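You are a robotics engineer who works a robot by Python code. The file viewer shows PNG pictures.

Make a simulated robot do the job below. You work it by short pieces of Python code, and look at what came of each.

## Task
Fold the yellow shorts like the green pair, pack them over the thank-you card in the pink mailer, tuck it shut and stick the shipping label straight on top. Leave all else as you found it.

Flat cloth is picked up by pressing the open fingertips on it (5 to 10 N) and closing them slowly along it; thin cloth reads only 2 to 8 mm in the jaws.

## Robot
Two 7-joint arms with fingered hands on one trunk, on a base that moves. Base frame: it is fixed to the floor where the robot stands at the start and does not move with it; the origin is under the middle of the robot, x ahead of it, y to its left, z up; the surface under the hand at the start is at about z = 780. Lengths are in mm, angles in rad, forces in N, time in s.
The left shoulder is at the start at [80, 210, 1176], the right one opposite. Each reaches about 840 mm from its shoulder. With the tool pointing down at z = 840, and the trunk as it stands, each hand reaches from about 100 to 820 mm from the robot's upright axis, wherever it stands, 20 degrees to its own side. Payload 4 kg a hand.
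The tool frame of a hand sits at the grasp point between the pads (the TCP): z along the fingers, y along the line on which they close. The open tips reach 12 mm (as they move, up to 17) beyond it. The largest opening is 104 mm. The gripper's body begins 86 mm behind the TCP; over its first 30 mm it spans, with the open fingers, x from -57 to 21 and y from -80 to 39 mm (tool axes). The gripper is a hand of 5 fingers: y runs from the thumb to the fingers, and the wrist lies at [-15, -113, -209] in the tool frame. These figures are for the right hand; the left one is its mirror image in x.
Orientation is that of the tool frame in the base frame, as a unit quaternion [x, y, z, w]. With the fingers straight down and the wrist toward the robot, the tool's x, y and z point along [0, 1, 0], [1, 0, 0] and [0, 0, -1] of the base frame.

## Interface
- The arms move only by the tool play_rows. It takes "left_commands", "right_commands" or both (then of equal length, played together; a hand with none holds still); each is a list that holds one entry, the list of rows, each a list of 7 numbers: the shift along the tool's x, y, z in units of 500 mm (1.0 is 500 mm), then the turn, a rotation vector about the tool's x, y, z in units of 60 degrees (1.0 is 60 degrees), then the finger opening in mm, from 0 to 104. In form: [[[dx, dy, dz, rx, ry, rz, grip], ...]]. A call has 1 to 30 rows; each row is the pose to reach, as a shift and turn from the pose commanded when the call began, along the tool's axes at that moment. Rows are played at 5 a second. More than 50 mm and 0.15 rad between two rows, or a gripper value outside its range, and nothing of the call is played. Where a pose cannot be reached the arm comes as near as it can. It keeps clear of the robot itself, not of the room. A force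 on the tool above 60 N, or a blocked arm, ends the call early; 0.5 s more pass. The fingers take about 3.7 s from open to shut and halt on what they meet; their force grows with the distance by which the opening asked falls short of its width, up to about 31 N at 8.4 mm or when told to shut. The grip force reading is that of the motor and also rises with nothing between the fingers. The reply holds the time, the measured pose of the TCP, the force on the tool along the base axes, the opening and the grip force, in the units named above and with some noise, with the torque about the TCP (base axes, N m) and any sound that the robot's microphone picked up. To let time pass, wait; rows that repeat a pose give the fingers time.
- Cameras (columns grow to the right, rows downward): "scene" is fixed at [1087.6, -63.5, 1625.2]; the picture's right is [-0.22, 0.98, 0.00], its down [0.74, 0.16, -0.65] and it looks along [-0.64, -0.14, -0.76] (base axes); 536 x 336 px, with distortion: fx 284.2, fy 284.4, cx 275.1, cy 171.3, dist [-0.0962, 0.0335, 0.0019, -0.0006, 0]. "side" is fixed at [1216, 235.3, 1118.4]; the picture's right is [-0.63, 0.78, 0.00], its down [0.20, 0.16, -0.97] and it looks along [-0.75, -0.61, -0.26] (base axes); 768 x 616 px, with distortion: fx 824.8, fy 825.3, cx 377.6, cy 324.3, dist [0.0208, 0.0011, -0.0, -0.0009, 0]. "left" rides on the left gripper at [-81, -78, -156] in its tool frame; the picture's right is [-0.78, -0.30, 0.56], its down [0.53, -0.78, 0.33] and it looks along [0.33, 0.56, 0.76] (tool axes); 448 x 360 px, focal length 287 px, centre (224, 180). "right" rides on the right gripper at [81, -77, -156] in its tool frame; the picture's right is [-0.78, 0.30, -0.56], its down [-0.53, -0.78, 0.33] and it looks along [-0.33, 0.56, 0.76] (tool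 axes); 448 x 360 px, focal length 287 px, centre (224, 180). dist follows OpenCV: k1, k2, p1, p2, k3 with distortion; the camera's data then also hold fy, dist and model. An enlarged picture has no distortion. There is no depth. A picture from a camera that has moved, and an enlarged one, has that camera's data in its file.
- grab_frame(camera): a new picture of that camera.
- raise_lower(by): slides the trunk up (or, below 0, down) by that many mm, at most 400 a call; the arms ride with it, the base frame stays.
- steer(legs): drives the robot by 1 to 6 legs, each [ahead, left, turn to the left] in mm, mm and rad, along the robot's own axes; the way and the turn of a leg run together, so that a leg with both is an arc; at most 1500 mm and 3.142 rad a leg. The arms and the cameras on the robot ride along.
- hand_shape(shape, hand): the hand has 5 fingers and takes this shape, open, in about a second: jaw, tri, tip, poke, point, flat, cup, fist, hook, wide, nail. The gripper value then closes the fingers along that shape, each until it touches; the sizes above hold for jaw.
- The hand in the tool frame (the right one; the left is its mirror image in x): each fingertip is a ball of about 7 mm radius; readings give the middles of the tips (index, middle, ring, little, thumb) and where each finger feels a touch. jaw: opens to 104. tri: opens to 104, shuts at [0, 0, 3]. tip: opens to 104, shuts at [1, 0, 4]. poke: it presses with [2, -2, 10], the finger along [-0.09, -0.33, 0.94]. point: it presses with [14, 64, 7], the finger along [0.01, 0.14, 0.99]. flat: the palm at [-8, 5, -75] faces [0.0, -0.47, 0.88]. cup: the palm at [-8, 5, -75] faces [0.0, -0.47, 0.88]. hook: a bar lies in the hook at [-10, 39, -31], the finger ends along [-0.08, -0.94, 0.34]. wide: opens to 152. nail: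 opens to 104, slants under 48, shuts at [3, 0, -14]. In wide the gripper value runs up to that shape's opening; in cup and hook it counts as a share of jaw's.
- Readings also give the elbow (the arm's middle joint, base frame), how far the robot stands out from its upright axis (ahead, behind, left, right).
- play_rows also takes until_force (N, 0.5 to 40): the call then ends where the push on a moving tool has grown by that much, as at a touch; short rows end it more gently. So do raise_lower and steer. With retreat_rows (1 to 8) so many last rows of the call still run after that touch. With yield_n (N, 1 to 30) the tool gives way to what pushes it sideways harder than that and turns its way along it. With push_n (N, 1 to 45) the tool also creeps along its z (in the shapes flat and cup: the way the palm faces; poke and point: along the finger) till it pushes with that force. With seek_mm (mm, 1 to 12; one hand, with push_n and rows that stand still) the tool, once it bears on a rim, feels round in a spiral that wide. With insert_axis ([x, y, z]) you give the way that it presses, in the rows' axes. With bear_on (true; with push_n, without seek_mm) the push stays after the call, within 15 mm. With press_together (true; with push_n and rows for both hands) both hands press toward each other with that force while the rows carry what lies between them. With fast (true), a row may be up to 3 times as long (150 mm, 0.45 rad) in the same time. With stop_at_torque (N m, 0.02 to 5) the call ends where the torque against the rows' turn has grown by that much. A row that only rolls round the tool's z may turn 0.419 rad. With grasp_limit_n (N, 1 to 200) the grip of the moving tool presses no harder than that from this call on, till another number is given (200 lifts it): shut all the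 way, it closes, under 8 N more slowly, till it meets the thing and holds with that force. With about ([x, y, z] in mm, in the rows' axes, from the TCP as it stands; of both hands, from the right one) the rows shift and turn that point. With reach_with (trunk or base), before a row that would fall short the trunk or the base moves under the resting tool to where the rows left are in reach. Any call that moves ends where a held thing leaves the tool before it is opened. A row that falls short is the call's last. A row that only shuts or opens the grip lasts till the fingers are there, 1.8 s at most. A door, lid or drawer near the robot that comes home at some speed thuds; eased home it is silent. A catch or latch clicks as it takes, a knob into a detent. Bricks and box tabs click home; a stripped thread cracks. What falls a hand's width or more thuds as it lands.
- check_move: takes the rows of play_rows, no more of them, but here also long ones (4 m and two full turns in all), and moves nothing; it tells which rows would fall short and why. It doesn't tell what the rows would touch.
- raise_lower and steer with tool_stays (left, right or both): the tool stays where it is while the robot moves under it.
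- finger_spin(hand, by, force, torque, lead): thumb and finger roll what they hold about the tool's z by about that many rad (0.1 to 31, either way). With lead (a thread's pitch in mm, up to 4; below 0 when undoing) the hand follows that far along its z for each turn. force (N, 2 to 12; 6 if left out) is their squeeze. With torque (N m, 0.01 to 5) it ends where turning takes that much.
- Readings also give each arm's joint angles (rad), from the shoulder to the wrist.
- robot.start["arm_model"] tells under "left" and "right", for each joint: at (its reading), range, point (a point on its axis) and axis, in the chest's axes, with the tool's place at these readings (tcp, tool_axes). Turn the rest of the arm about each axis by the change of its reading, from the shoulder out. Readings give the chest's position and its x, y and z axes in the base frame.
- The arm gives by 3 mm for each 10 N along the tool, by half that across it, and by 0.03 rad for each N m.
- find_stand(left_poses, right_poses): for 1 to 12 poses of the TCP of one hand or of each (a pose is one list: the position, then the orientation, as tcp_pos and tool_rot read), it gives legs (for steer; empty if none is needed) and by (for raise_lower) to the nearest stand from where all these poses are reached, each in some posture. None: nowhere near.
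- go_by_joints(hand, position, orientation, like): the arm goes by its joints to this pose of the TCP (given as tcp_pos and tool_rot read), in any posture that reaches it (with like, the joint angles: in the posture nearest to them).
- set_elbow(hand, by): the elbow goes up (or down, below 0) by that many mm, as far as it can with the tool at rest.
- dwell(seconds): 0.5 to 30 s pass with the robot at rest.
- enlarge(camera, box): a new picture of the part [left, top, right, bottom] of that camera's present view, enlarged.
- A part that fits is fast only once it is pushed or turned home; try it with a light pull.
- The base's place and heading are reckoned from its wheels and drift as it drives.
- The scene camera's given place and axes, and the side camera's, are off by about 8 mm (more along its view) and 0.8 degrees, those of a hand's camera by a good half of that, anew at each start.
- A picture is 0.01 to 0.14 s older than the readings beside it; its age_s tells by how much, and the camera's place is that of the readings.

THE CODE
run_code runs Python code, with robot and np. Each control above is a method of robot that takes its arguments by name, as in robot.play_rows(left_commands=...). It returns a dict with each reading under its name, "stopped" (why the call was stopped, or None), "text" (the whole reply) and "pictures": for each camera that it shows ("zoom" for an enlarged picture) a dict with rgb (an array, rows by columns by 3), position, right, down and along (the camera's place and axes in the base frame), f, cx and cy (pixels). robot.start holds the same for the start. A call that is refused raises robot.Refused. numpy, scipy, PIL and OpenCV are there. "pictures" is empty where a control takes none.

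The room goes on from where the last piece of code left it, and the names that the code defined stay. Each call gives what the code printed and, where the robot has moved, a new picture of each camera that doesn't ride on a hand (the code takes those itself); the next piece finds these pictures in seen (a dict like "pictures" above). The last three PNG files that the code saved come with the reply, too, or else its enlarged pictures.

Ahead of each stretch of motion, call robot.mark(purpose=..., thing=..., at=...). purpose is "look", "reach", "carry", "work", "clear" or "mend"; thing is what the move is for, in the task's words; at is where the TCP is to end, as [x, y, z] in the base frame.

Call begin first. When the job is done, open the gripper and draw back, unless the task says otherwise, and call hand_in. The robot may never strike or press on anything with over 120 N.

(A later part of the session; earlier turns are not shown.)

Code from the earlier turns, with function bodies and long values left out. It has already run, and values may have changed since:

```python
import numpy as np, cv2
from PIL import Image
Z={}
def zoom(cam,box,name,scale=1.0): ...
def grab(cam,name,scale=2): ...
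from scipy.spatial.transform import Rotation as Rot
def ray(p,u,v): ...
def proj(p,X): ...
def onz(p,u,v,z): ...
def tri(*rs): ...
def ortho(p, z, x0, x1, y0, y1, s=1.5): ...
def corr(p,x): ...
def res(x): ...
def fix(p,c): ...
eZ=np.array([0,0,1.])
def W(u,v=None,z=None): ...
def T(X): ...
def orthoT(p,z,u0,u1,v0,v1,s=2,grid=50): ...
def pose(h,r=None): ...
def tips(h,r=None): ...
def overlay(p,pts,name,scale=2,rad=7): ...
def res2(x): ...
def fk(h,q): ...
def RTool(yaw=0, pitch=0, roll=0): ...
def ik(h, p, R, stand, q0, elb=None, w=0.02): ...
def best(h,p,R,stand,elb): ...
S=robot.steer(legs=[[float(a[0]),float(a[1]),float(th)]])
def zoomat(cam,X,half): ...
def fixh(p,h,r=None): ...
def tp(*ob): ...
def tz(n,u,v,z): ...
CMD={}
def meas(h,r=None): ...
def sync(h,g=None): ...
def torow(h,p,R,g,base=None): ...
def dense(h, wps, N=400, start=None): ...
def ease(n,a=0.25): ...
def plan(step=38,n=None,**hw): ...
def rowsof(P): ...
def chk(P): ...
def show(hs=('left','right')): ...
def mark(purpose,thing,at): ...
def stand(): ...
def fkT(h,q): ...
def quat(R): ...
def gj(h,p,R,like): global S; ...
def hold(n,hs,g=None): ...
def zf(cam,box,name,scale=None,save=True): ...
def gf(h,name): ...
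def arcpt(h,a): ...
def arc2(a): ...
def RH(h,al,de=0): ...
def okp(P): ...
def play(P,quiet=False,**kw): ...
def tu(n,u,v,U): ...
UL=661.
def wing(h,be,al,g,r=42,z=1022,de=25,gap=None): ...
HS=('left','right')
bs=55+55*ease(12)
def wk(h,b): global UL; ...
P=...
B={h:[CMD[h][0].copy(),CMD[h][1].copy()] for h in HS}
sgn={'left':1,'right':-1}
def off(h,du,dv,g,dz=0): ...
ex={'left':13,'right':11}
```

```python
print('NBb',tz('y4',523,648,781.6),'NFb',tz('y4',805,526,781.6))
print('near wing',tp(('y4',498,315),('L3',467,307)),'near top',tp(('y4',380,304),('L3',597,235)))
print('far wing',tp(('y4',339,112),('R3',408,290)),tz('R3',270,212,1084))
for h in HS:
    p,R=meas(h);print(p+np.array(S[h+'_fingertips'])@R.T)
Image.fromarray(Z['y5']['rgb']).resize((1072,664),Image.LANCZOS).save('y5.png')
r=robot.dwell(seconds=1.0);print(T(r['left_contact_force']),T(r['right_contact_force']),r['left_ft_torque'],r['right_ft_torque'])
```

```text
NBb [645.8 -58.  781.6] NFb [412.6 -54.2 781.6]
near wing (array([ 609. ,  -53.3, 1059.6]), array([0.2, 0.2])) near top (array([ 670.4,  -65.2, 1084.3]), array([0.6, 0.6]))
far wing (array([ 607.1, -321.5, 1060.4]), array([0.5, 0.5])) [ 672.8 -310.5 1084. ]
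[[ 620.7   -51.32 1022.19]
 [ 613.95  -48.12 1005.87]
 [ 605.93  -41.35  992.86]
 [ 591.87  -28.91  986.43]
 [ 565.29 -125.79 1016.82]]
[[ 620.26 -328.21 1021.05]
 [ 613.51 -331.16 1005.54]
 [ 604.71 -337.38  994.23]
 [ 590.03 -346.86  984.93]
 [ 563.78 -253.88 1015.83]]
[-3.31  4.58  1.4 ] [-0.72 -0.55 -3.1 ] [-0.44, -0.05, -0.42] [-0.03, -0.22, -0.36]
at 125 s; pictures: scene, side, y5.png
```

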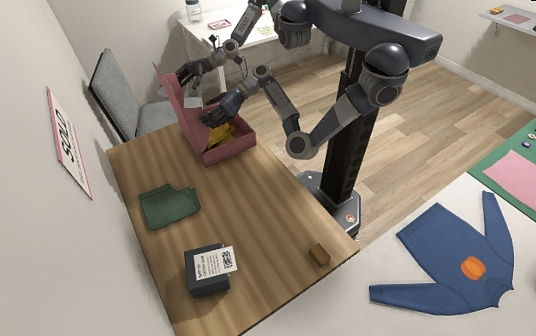

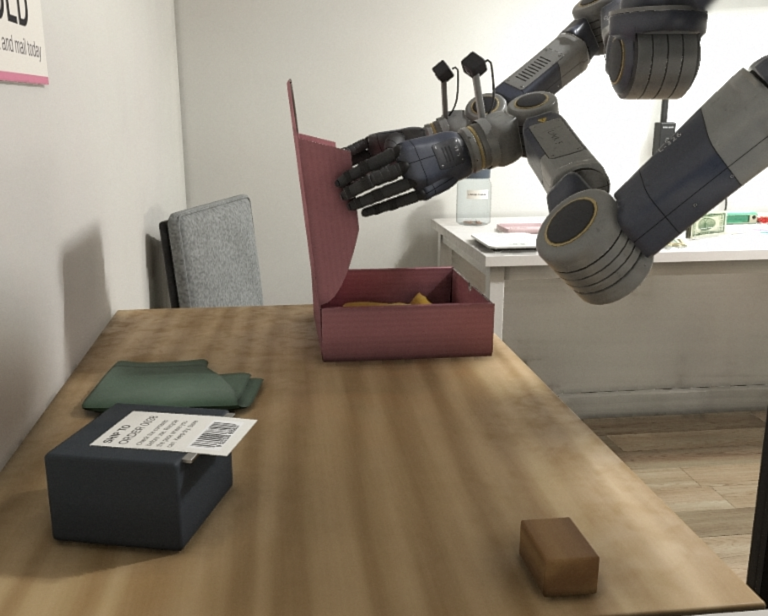

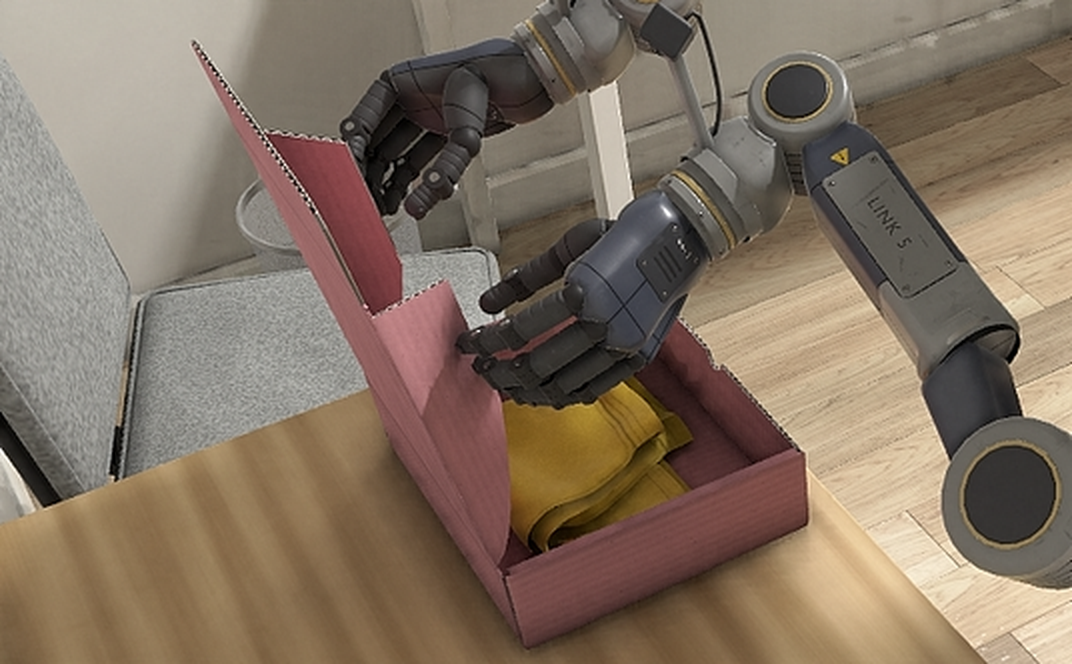

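```python
sync('left');sync('right')
B={h:[CMD[h][0].copy(),CMD[h][1].copy()] for h in HS}
P=plan(left=[off('left',-8,14,92),off('left',-40,32,92),((560,0,1022),RH('left',62,30),80),((612,35,1030),RH('left',90,32),62)],
       right=[off('right',-8,14,92),off('right',-40,28,92,10),((555,-290,1120),RTool(25,35,15),70),((600,-215,1190),RTool(5,18,3),50),((645,-190,1182),RTool(0,12),44)])
okp(P)
```

```text
31 rows; right hand would fall short: row 4, 5, 6, 7, 8, 9, 10, 11, 12, 13, 14, 15, 16, 17, 18, 19, 20, 21, 22, 23, 24, 25, 26, 27, 28, 29, 30 (row 4: the arm would meet the robot's body; short by 7.0 mm and 0.0 rad; another posture of the arm reaches the last pose; with reach_with the robot looks for a place from which the rows are in reach)
left fingertips at the last pose, as now bent (base frame): [[492.0, -436.0, 1033.0], [498.0, -430.0, 1018.0], [506.0, -421.0, 1007.0], [521.0, -409.0, 1002.0], [429.0, -370.0, 1029.0]]
right fingertips at the last pose, as now bent (base frame): [[369.0, -611.0, 1187.0], [357.0, -624.0, 1187.0], [346.0, -635.0, 1192.0], [333.0, -643.0, 1204.0], [301.0, -554.0, 1169.0]]
at 125 s; pictures: scene, side
```

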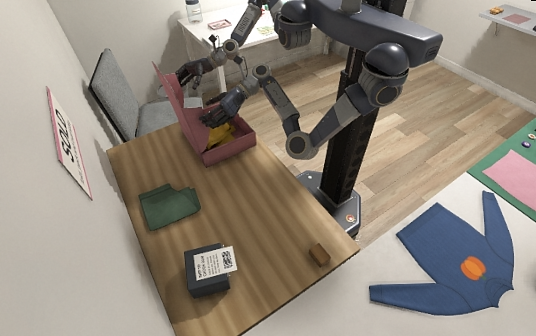

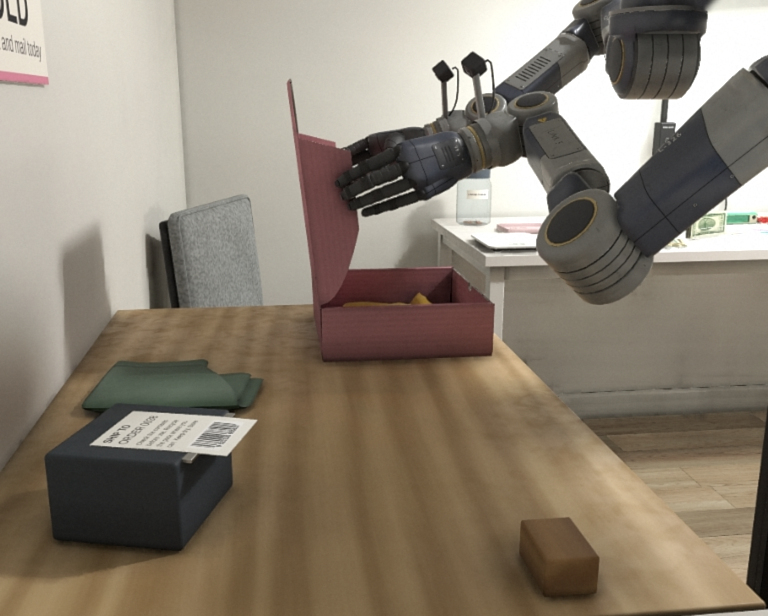

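```python
def c1(P):
    n=len(next(iter(P.values())))
    if n>30:
        idx=np.linspace(0,n-1,30).round().astype(int);P={h:[P[h][i] for i in idx] for h in P}
    t=robot.check_move(**rowsof(P))['text'].split('\n')[0]
    import re
    return str(n)+' '+re.sub(r'row (\d+)(, \d+)+',r'row \1...',t)
A={'up':[off('right',-3,12,92),((585,-312,1100),RH('right',35,35),92),((590,-280,1175),RTool(20,25,15),60),((645,-190,1182),RTool(0,12),44)],
   'up2':[off('right',-3,12,92),((585,-315,1090),RH('right',35,50),92),((595,-290,1165),RTool(-10,15,30),60),((645,-190,1182),RTool(0,12),44)],
   'out':[off('right',-3,12,92),((575,-335,1030),RH('right',55,35),92),((580,-340,1120),RH('right',70,60),70),((600,-250,1185),RTool(5,15,10),50),((645,-190,1182),RTool(0,12),44)]}
for k,w in A.items(): print(k,c1(plan(right=w)))
def fl(ga,th,g,gap=3,r=43,uk=648,v=-190,zk=1085):
    a=np.radians(ga);R=RTool(0,th)
    return [np.array([uk,v,zk])+r*np.array([-np.sin(a),0,np.cos(a)])+8.5*np.array([np.cos(a),0,np.sin(a)])-R@[0,7+gap/2,4],R,g]
st=stand()
for el in[(250,-400,1000),(250,-450,1250)]:
  q=np.array(S['right_joint angles']) if el[2]>1100 else np.array([0.9,.9,-1.3,1.8,.6,-1.5,.9])
  for p,R,g in[[(645,-190,1182),RTool(0,12),0],fl(0,12,0),fl(45,42,0),fl(90,68,0),fl(125,68,0),[(615,-190,1110),RTool(0,-10),0],[(630,-190,1045),RTool(0,0),0]]:
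    q,e,pts=ik('right',p,R,st,q,np.array(el,float));print(np.round(p),round(e,1),q,pts[3].round(),pts[5].round())
```

```text
up 28 right hand would fall short: row 3... (row 3: the arm would meet the robot's body; short by 13.0 mm and 0.017 rad; another posture of the arm reaches the last pose; with reach_with the robot looks for a place from which the rows are in reach)
up2 22 right hand would fall short: row 3... (row 3: the arm would meet the robot's body; short by 6.0 mm and 0.035 rad; another posture of the arm reaches the last pose; with reach_with the robot looks for a place from which the rows are in reach)
out 19 every row is in reach
[ 645 -190 1182] 0.1 [ 0.82  1.47 -0.7   1.67  0.95 -1.73  0.49] [ 370. -357. 1133.] [ 491. -205. 1363.]
[ 647. -190. 1130.] 0.1 [ 0.87  1.34 -0.8   1.75  0.89 -1.65  0.5 ] [ 352. -361. 1095.] [ 493. -205. 1311.]
[ 615. -190. 1119.] 0.0 [ 1.29  1.01 -1.13  2.23  0.48 -1.1   0.64] [ 230. -377. 1011.] [ 390. -205. 1198.]
[ 598. -190. 1087.] 0.1 [ 1.66  1.1  -1.96  2.21 -1.01 -0.7   1.89] [ 134. -401. 1047.] [ 362. -205. 1060.]
[ 601. -190. 1061.] 0.1 [ 1.63  1.13 -2.06  2.15 -1.15 -0.78  2.03] [ 143. -407. 1057.] [ 365. -205. 1034.]
[ 615 -190 1110] 0.1 [ 0.77  1.43 -0.78  1.53  1.05 -1.94  0.47] [ 380. -345. 1123.] [ 540. -205. 1336.]
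[ 630 -190 1045] 0.1 [ 0.9   1.23 -0.93  1.73  0.9  -1.67  0.49] [ 339. -359. 1066.] [ 517. -205. 1254.]
[ 645 -190 1182] 0.0 [ 1.13  1.89 -1.16  1.67  1.42 -1.25  0.68] [ 283. -399. 1264.] [ 491. -205. 1363.]
[ 647. -190. 1130.] 0.0 [ 1.16  1.85 -1.29  1.75  1.34 -1.12  0.75] [ 276. -405. 1254.] [ 493. -205. 1311.]
[ 615. -190. 1119.] 0.0 [ 1.46  1.79 -1.58  2.23  0.3  -0.76  1.57] [ 191. -426. 1243.] [ 390. -205. 1198.]
[ 598. -190. 1087.] 0.0 [ 1.28  1.73 -2.28  2.21 -0.9  -1.31  2.38] [ 247. -418. 1239.] [ 362. -205. 1060.]
[ 601. -190. 1061.] 0.0 [ 1.23  1.67 -2.37  2.15 -0.96 -1.37  2.4 ] [ 263. -416. 1222.] [ 365. -205. 1034.]
[ 615 -190 1110] 0.0 [ 1.02  1.88 -1.32  1.53  1.62 -1.43  0.59] [ 310. -386. 1266.] [ 540. -205. 1336.]
[ 630 -190 1045] 0.0 [ 1.11  1.81 -1.49  1.73  1.4  -1.1   0.74] [ 289. -402. 1248.] [ 517. -205. 1254.]
at 125 s; pictures: scene, side
```

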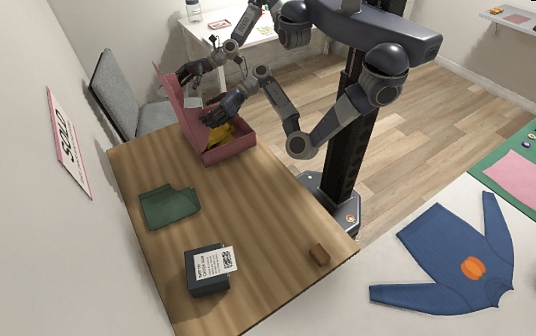

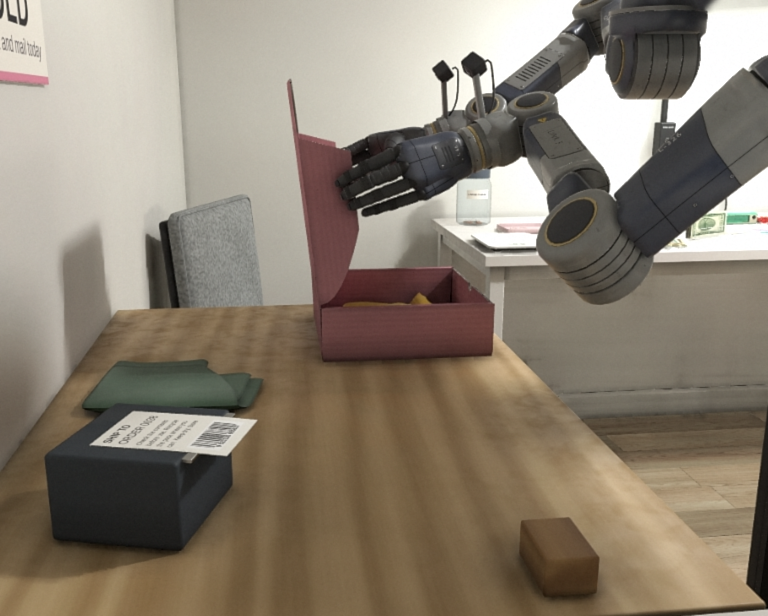

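```python
P=plan(left=[off('left',-3,12,92),((570,-30,1022),RH('left',55,28),92),((580,15,1026),RH('left',75,30),80),((612,40,1030),RH('left',90,32),62)],right=A['out'])
t=c1(P);print(t)
if 'every row' in t:
    mark('reach','pink mailer',(645,-190,1182))
    play(P,grasp_limit_n=200)
    gf('left','L3');gf('right','R3');p=zf('scene',[145,45,275,170],'y4')
```

```text
19 every row is in reach
t 130.9 stopped: None
left [ 611.8   39.7 1030.1] err [-0.2 -0.3  0.1] 0.006 F [-3.1  2.6 -4.8] grip 62.6 0.0 elb [344. 444. 988.] q [ 0.64  0.92 -1.2   1.83  0.89 -0.88  1.29]
right [ 645.1 -189.2 1182.2] err [0.1 0.8 0.2] 0.003 F [-0.1 -0.9 -1. ] grip 44.8 0.2 elb [ 322. -392. 1199.] q [ 1.01  1.69 -0.95  1.67  1.22 -1.49  0.62]
  | left joints allow a turn about the tool's z of: [0.349, -2.443]
  | right joints allow a turn about the tool's z of: [0.175, -1.92]
at 131 s; pictures: scene, side, L3.png, R3.png, y4.png
```

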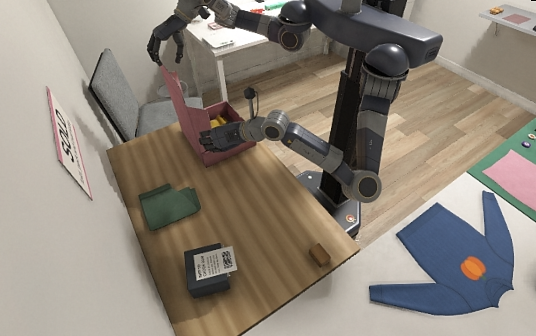

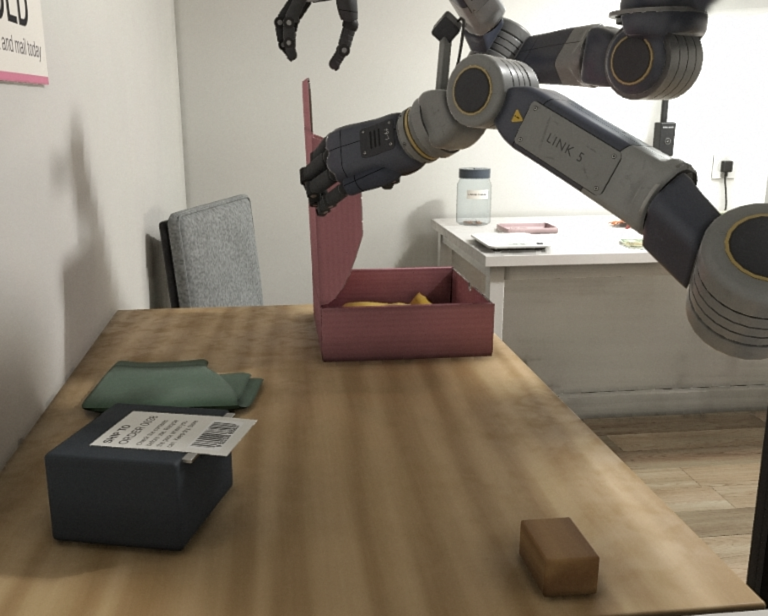

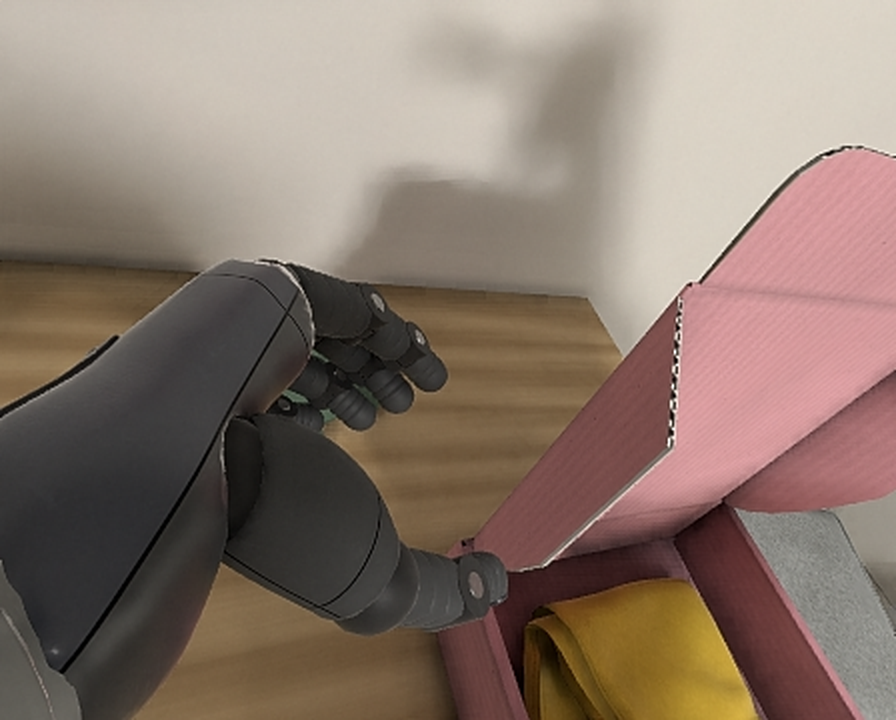

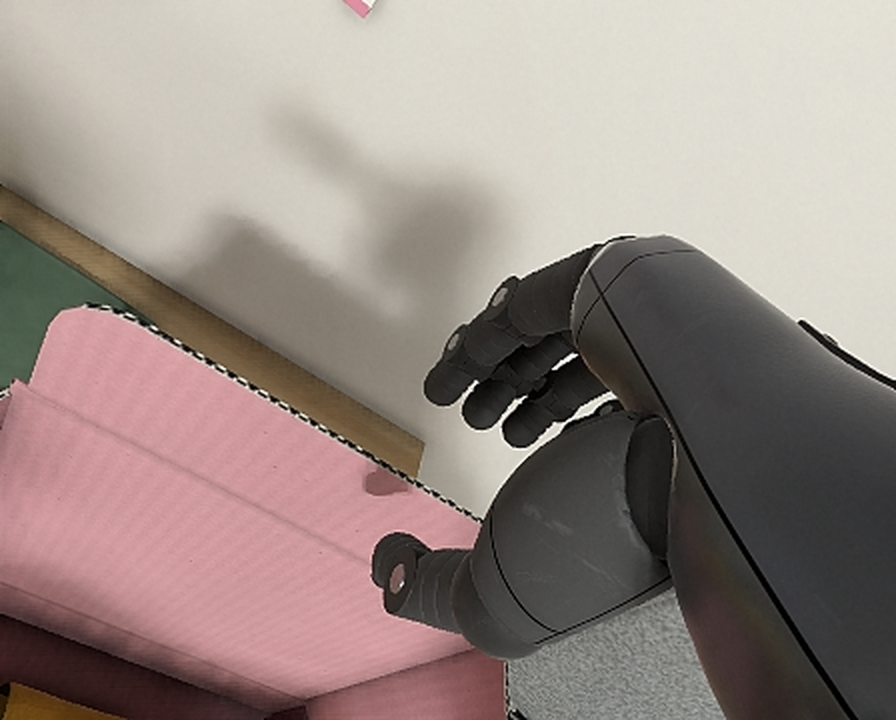

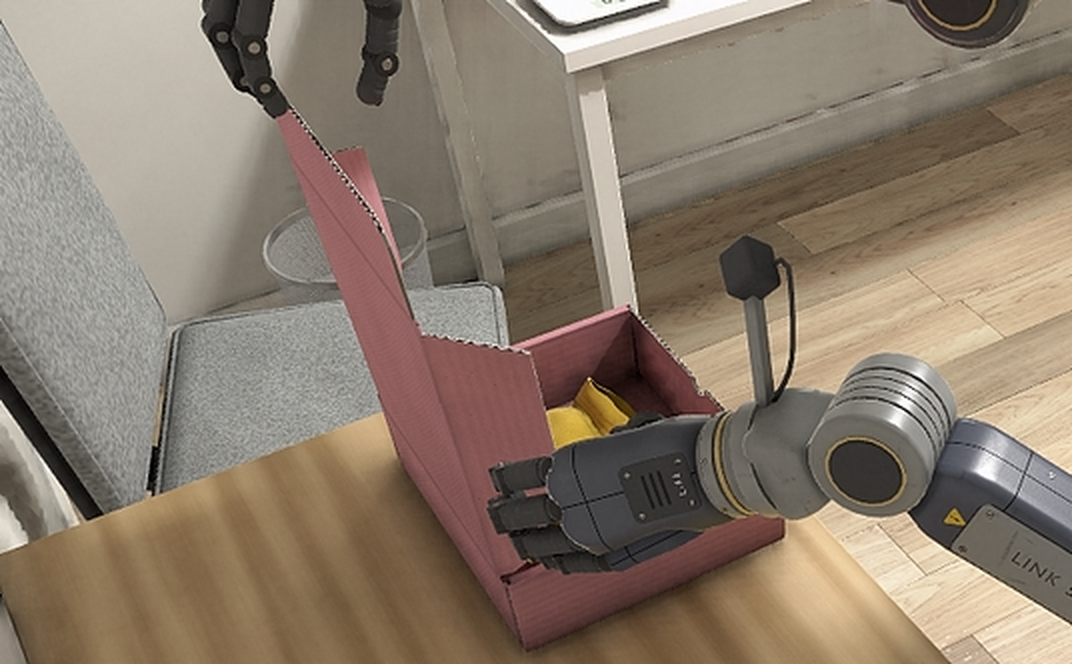

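```python
print('NBb',tz('y4',525,650,781.6),'NFb',tz('y4',783,540,781.6),'FFt',tz('y4',629,306,856.5))
print('near wing',tp(('y4',530,354),('L3',671,447)),'near top',tp(('y4',417,322),('L3',690,285),('R3',16,381)))
print('far wing',tz('y4',363,147,1058),'flap top',tp(('R3',88,305),('L3',862,148)), tz('R3',300,413,1151),tz('R3',470,514,1151))
def fl(ga,th,g,gap=3,r=43,uk=652,v=-190,zk=1085,de=0):
    a=np.radians(ga);R=RTool(0,th)@Rot.from_euler('y',de,degrees=True).as_matrix()
    return [np.array([uk,v,zk])+r*np.array([-np.sin(a),0,np.cos(a)])+8.5*np.array([np.cos(a),0,np.sin(a)])-R@[0,7+gap/2,4],R,g]
print(fl(0,0,0,de=20)[1][:,2])
for de in(0,20):
    print(de,c1(plan(right=[fl(3,12,30,de=de*.3),fl(45,42,0,de=de*.7),fl(90,68,0,de=de),fl(125,70,30,gap=30,de=de)])))
```

```text
NBb [646.7 -57.5 781.6] NFb [415.1 -52.  781.6] FFt [ 412.7 -316.8  856.5]
near wing (array([ 597.9,  -36.9, 1056.7]), array([0.8, 0.8])) near top (array([ 654.7,  -66.3, 1084.7]), array([2.1, 1.8, 1.2]))
far wing [ 596.9 -337.5 1058. ] flap top (array([ 650.8,  -79.8, 1152.3]), array([0.1, 0.1])) [ 656.8 -150.  1151. ] [ 656.2 -226.5 1151. ]
[ 0.    0.34 -0.94]
0 15 every row is in reach
20 14 every row is in reach
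at 131 s; pictures: scene, side
```

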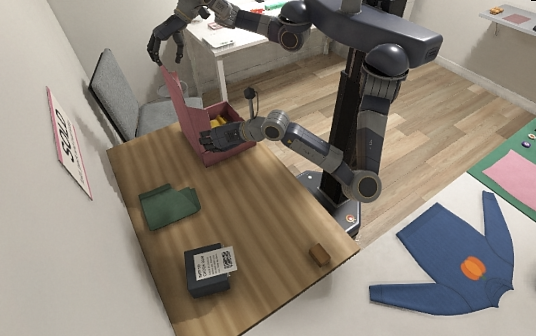

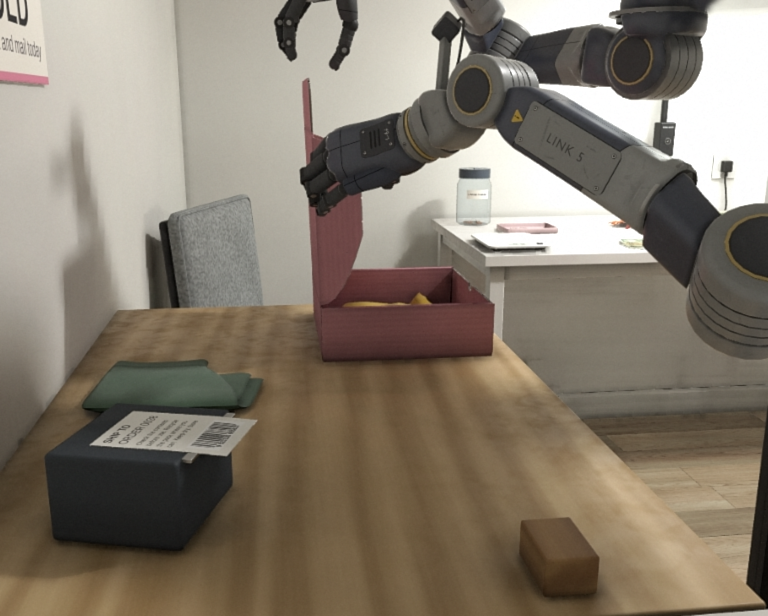

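```python
sync('right');UK=653.5
def fl2(ga,th,g,gap=3,r=43,dz=0): return tuple(fl(ga,th,g,gap,r,uk=UK,zk=1085+dz))
mark('reach','pink mailer',fl2(2,12,0)[0])
play(plan(n=6,right=[list(fl2(1,12,26))]),quiet=True)
play({'right':[fl2(b,12,g) for b,g in[(1,16),(2,0),(3,0),(4,0),(5,0)]]})
gs=5+85*ease(13)
P={'right':[fl2(g,np.interp(g,[5,25,60,90],[12,32,58,76]),0,dz=-np.interp(g,[5,30,90],[0,3,2])) for g in gs]}
t=c1(P);print(t)
if 'every row' in t:
    mark('work','pink mailer',P['right'][-1][0])
    play(P)
    gf('left','L3');p=zf('side',[250,40,520,380],'y3');p=zf('scene',[145,45,275,170],'y4')
```

```text
t 135.2 stopped: None
right [ 649.7 -189.7 1130.3] err [ 0.7  0.3 -0.4] 0.004 F [ 1.1 -0.4  0.4] grip 0.0 31.0 elb [ 315. -398. 1167.] q [ 1.04  1.57 -1.04  1.76  1.12 -1.41  0.64]
  | right_touch: [[6.9, 0.8, 3.0], [-9.0, 0.5, 2.6], [-28.4, -1.0, -1.0], [-41.7, 0.5, -13.9], [0.1, -2.2, 3.0]]
  | right joints allow a turn about the tool's z of: [1.222, -2.094]
13 every row is in reach
t 139.0 stopped: None
right [ 602.5 -186.3 1090.3] err [-2.1  3.7  6.1] 0.014 F [-2.1  2.3  6.5] grip 0.0 31.3 elb [139. -82. 882.] q [ 1.19 -0.15 -0.76  2.13  1.48 -0.44 -1.4 ]
  | right_touch: [[6.0, 0.9, 4.6], [-11.3, 0.6, 3.4], [-28.2, -1.1, 1.7], [-41.9, -1.5, -12.5], [-0.5, -2.3, 0.9]]
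  | right joints allow a turn about the tool's z of: [1.222, -4.712]
at 139 s; pictures: scene, side, L3.png, y3.png, y4.png
```

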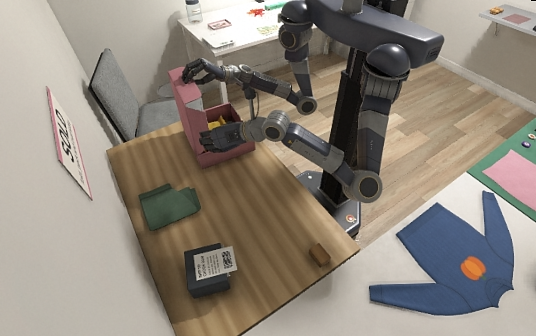

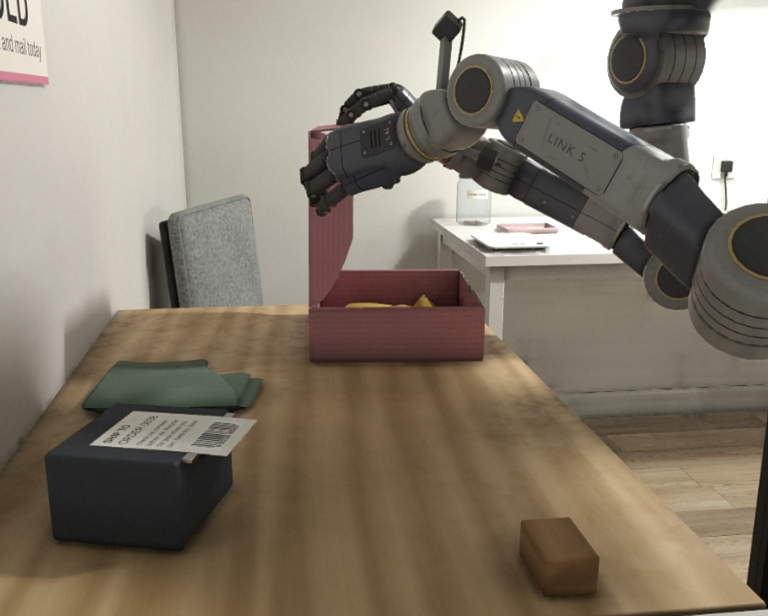

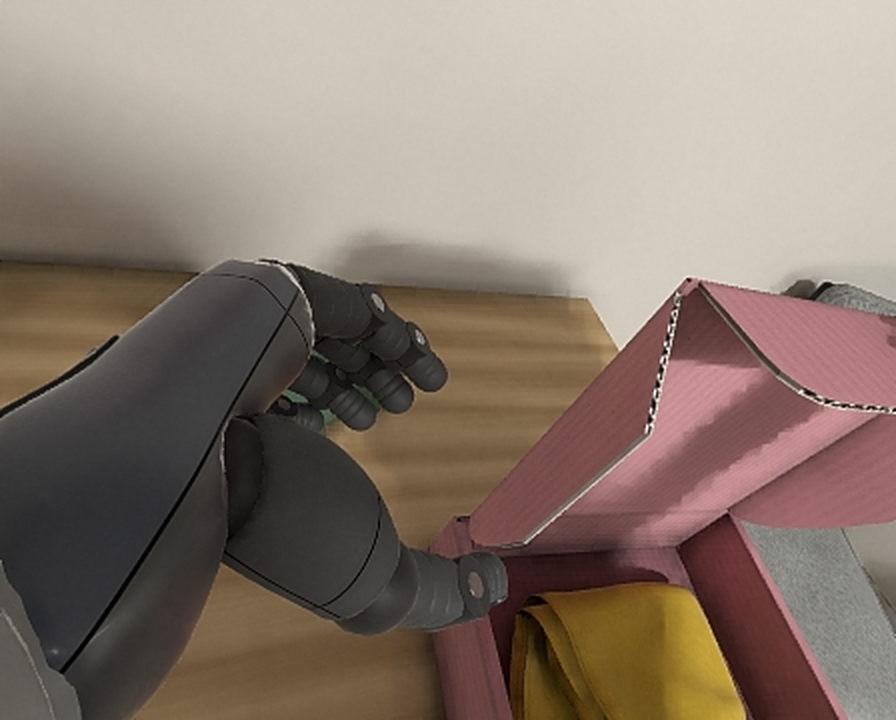

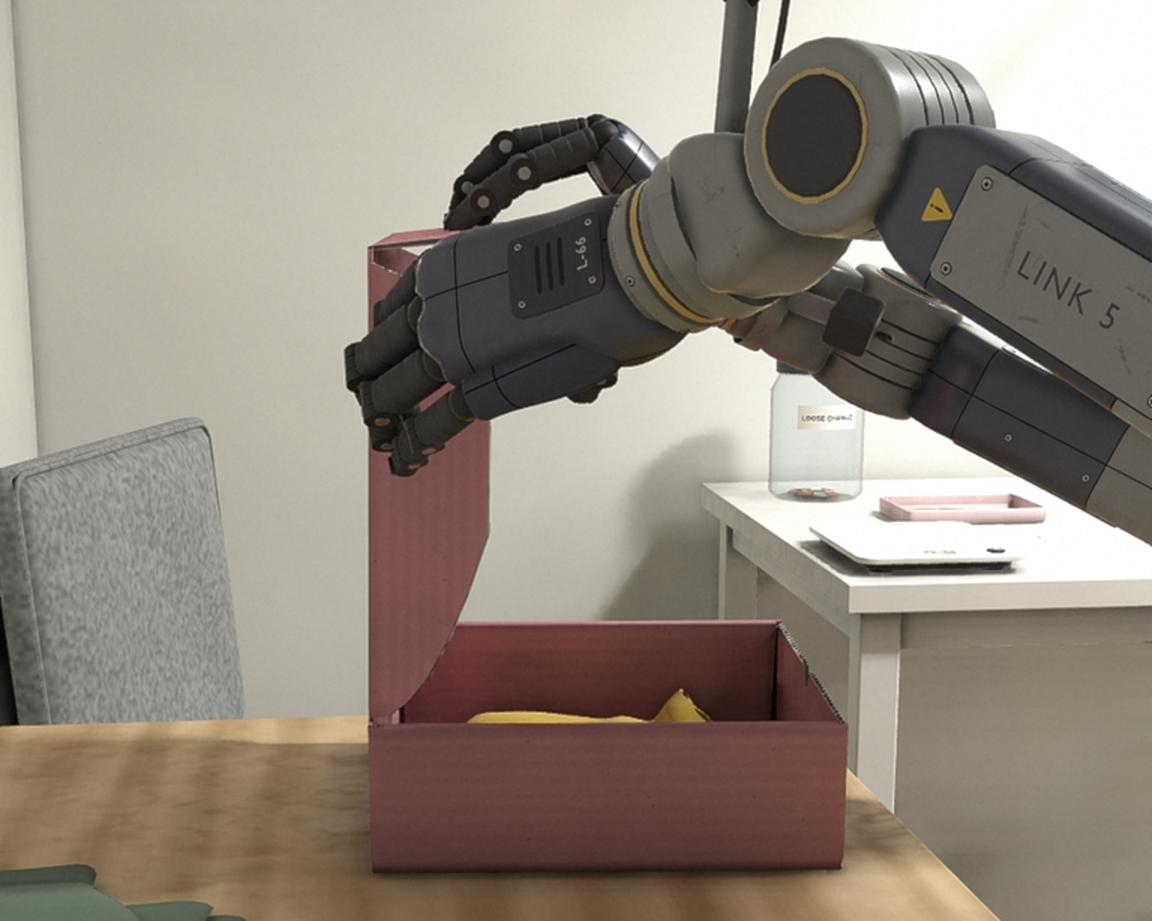

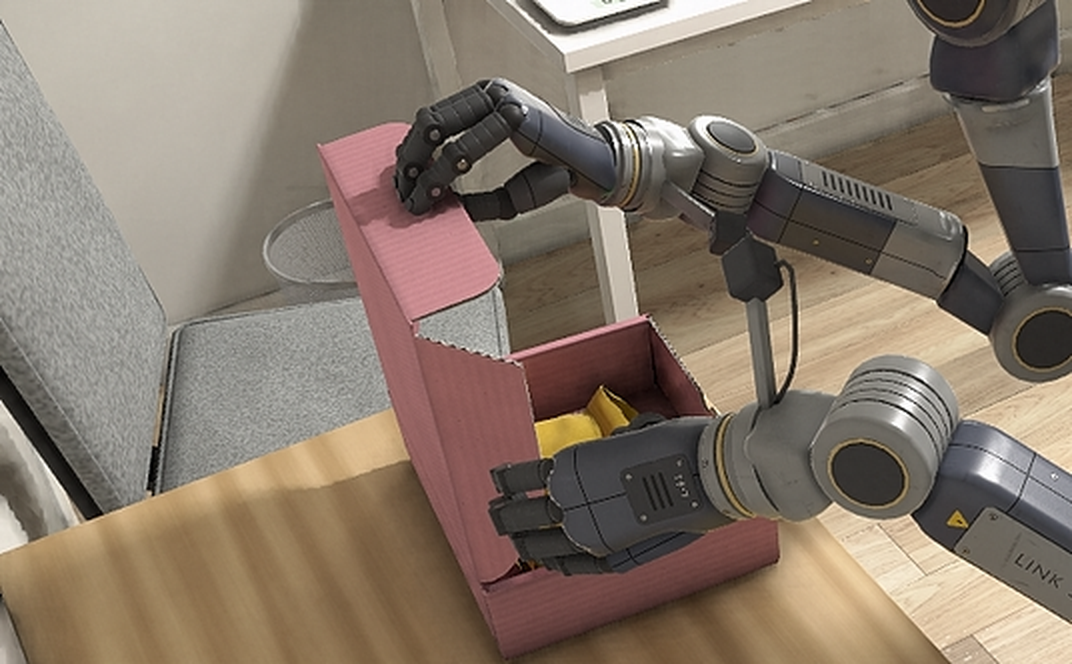

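```python
print('NBb',tz('y4',502,659,781.6),'NFb',tz('y4',778,560,781.6),'FFt',tz('y4',650,316,856.5))
print('side NBb',tz('y3',372,870,781.6),'NFb',tz('y3',841,868,781.6),tp(('y4',650,316),('y3',779,621)))
print('near top',tp(('y4',413,322),('L3',690,280),('y3',370,247)),'far top',tz('y4',318,146,1086),'near wing',tp(('y4',524,366),('L3',650,433)))
gf('right','R3')
```

```text
NBb [665.5 -58.7 781.6] NFb [430.7 -34.1 781.6] FFt [ 403.9 -293.2  856.5]
side NBb [664.3 -62.2 781.6] NFb [430.3 -35.7 781.6] (array([ 405. , -292.1,  857.2]), array([0.6, 0.6]))
near top (array([ 658.3,  -66.1, 1085.9]), array([2.1, 1.8, 0.5])) far top [ 634.9 -304.9 1086. ] near wing (array([ 605.5,  -30.8, 1054.9]), array([0.3, 0.3]))
at 139 s; pictures: R3.png
```

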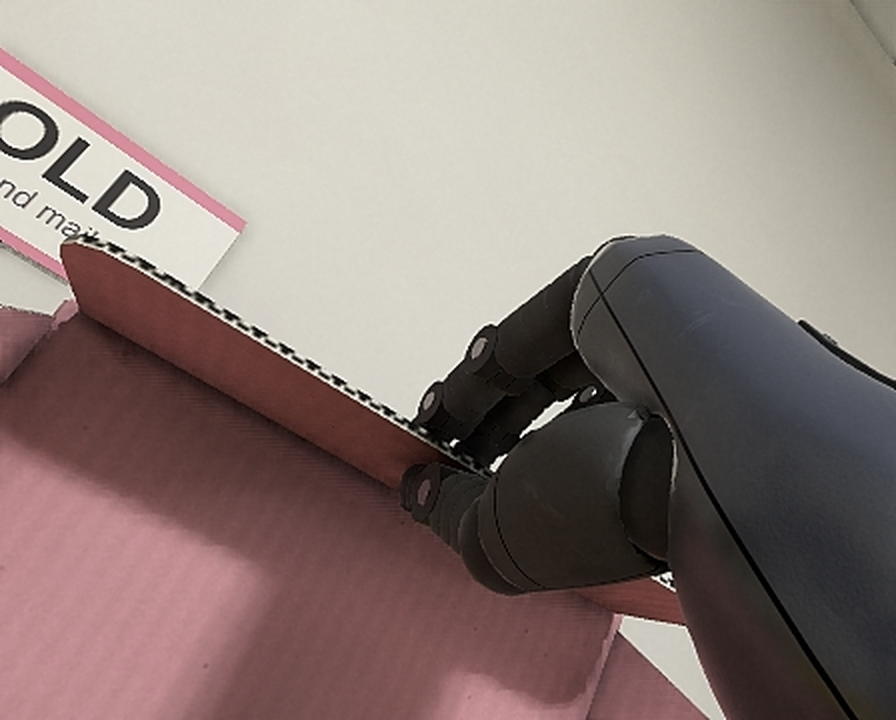

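```python
BY=-6.0
ax=np.array([-np.sin(np.radians(BY)),np.cos(np.radians(BY)),0]);bk=np.array([np.cos(np.radians(BY)),np.sin(np.radians(BY)),0])
K=np.array([646.5,-186,1085.])
pm,Rm=meas('right');dcomp=CMD['right'][0]-pm;Rc=CMD['right'][1].copy()
def rot(a): return Rot.from_rotvec(-ax*np.radians(a)).as_matrix()
rows=[(K+rot(47*k)@(pm-K)+dcomp*[1-k*.5,1-k,1+.2*k],rot(16*k)@Rc,0) for k in ease(8)]
print(rows[-1][0],rows[-1][1][:,2]);P={'right':rows};t=c1(P);print(t)
if 'every row' in t:
    mark('work','pink mailer',rows[-1][0])
    play(P,grasp_limit_n=14)
    gf('left','L3');p=zf('side',[250,40,520,380],'y3');p=zf('scene',[145,45,275,170],'y4')
```

```text
[ 613.5  -187.31 1049.32] [ 1.   -0.    0.03]
8 every row is in reach
t 141.1 stopped: None
right [ 608.8 -186.8 1059.2] err [-4.7  0.5  9.9] 0.029 F [-1.7 -4.4 16.3] grip 1.9 13.2 elb [147. -61. 886.] q [ 1.44 -0.21 -0.96  1.79  2.4  -0.77 -2.4 ]
  | right_touch: [[7.1, 4.8, 7.2], [-14.0, 8.0, 11.6], [-29.5, 5.9, 6.9], -, [-0.8, -8.1, -12.1]]
  | right joints allow a turn about the tool's z of: [1.92, -4.887]
at 141 s; pictures: scene, side, L3.png, y3.png, y4.png
```

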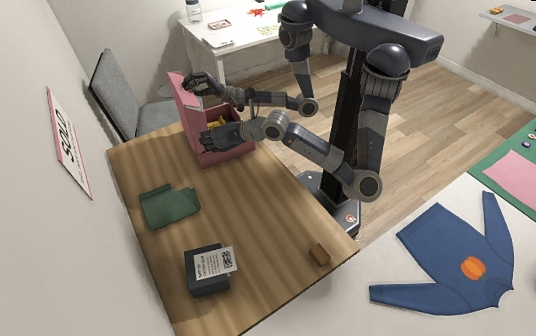

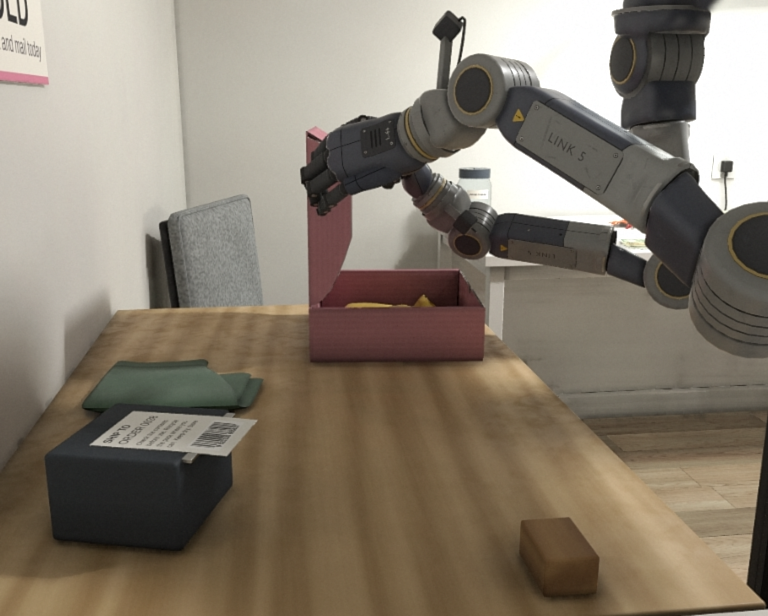

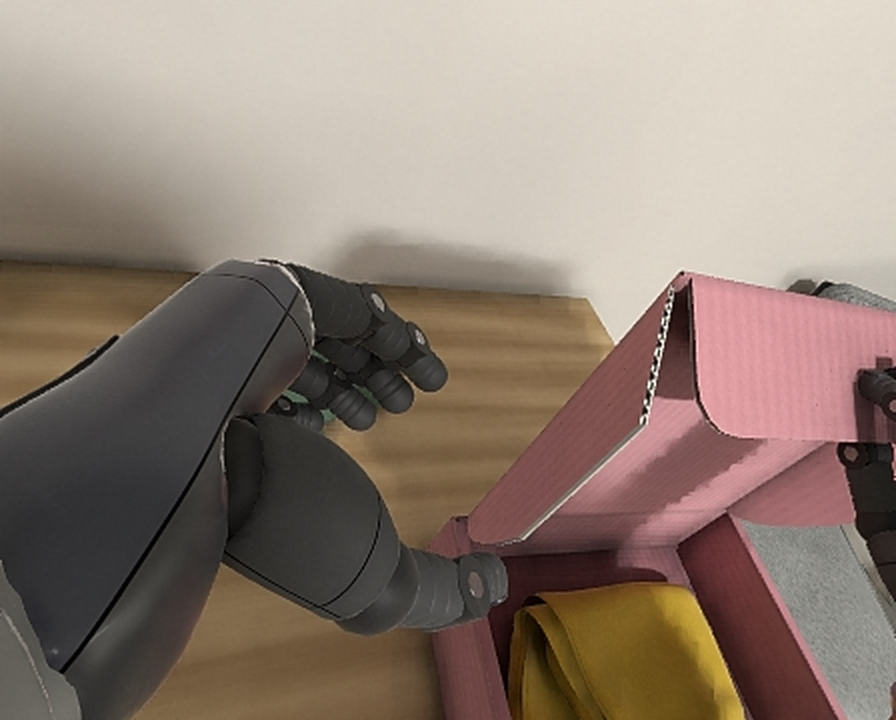

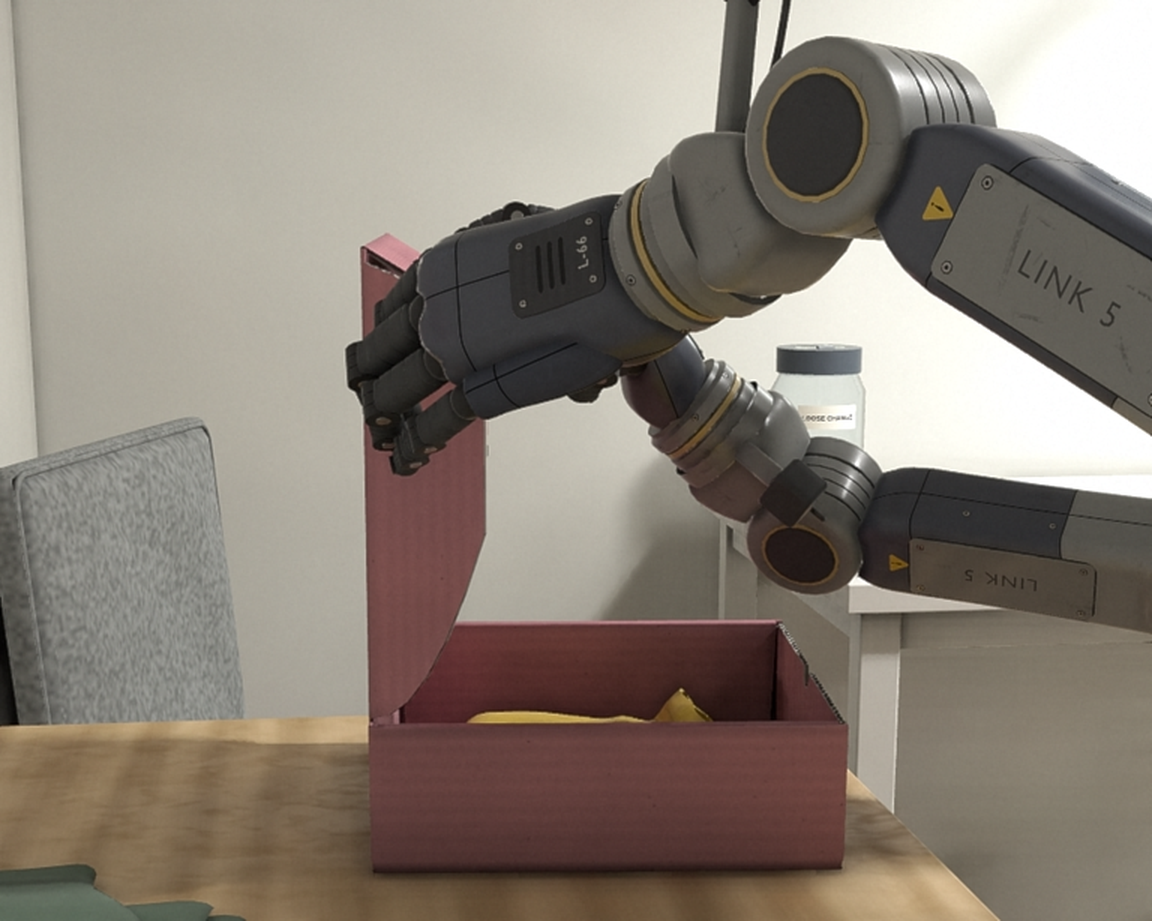

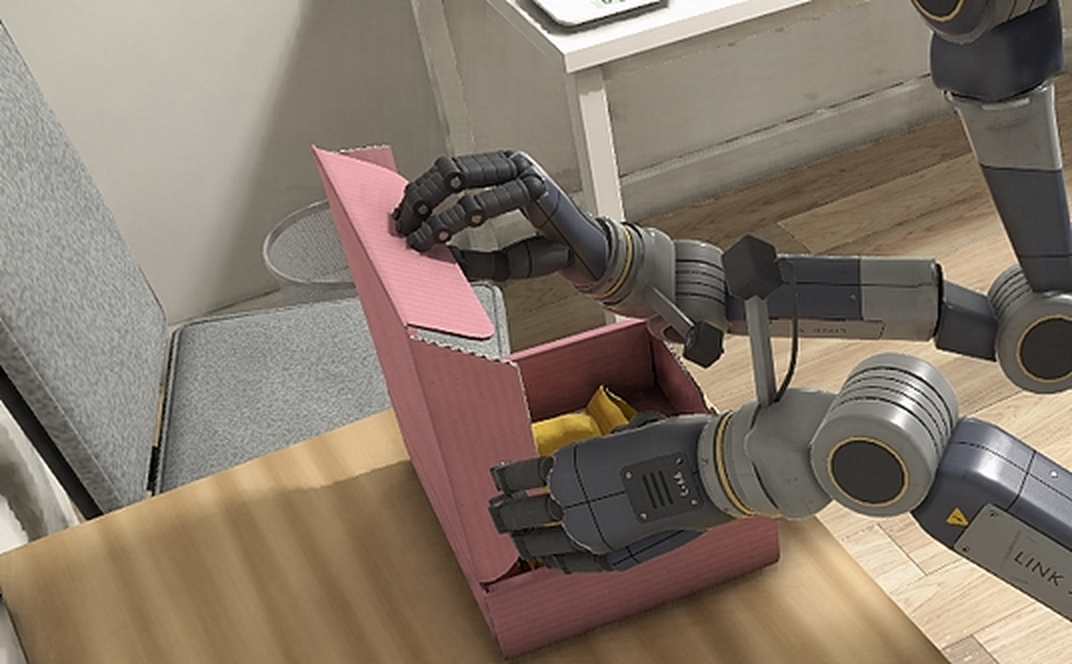

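```python
nt,e=tp(('y4',408,326),('L3',682,272),('y3',361,247));ft=tz('y4',313,146,1086);print(nt,e,ft)
K2=nt+(ft-nt)*(44/240);K2[2]=1084.5;K2[0]-=0.5;print(K2)
def clampf(ga,r=48,extra=0,back=0,de=55):
    a=np.radians(ga);R=RH('left',96,de)
    d=-r*np.sin(a)+(8.5+extra)*np.cos(a);zz=r*np.cos(a)+(8.5+extra)*np.sin(a)
    g=(9+back-d)-14
    th=K2+bk*d+eZ*zz
    return [th-R@[0,-(7+g/2),3],R,float(g)]
c0=clampf(122,r=52,extra=7,back=4);print(c0[0],c0[2],clampf(122)[0],clampf(122)[2],clampf(168)[0],clampf(168)[2])
sync('left')
P=plan(left=[((632,10,1100),RH('left',94,45),58),(c0[0]-48*c0[1][:,2],c0[1],c0[2]),c0]);t=c1(P);print(t)
if 'every row' in t:
    mark('reach','pink mailer',c0[0])
    play(P,grasp_limit_n=16)
    gf('left','L3');p=zf('side',[250,40,450,240],'y3');p=zf('scene',[150,50,240,130],'y4')
```

```text
[ 662.2  -65.4 1085.8] [1.4 1.1 0.8] [ 637.8 -306.9 1086. ]
[ 657.23 -109.67 1084.5 ]
[ 637.86 -105.91 1072.55] 51.312249595748824 [ 639.4  -106.07 1068.73] 40.21062236149069 [ 652.78 -107.48 1041.77] 13.294015765489796
8 every row is in reach
t 143.9 stopped: None
left [ 637.6 -107.6 1072.2] err [-0.3 -1.7 -0.3] 0.01 F [ 0.2  3.  -4. ] grip 51.0 0.1 elb [ 465.  310. 1133.] q [ 0.    1.45 -1.19  1.31  0.96 -1.13  1.36]
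  | right_touch: [[6.0, 6.7, 7.2], [-15.0, 8.7, 12.3], [-29.4, 6.1, 5.9], [-41.7, -2.2, -9.9], [0.0, -7.6, -11.0]]
  | left joints allow a turn about the tool's z of: [2.094, -1.571]
at 144 s; pictures: scene, side, L3.png, y3.png, y4.png
```

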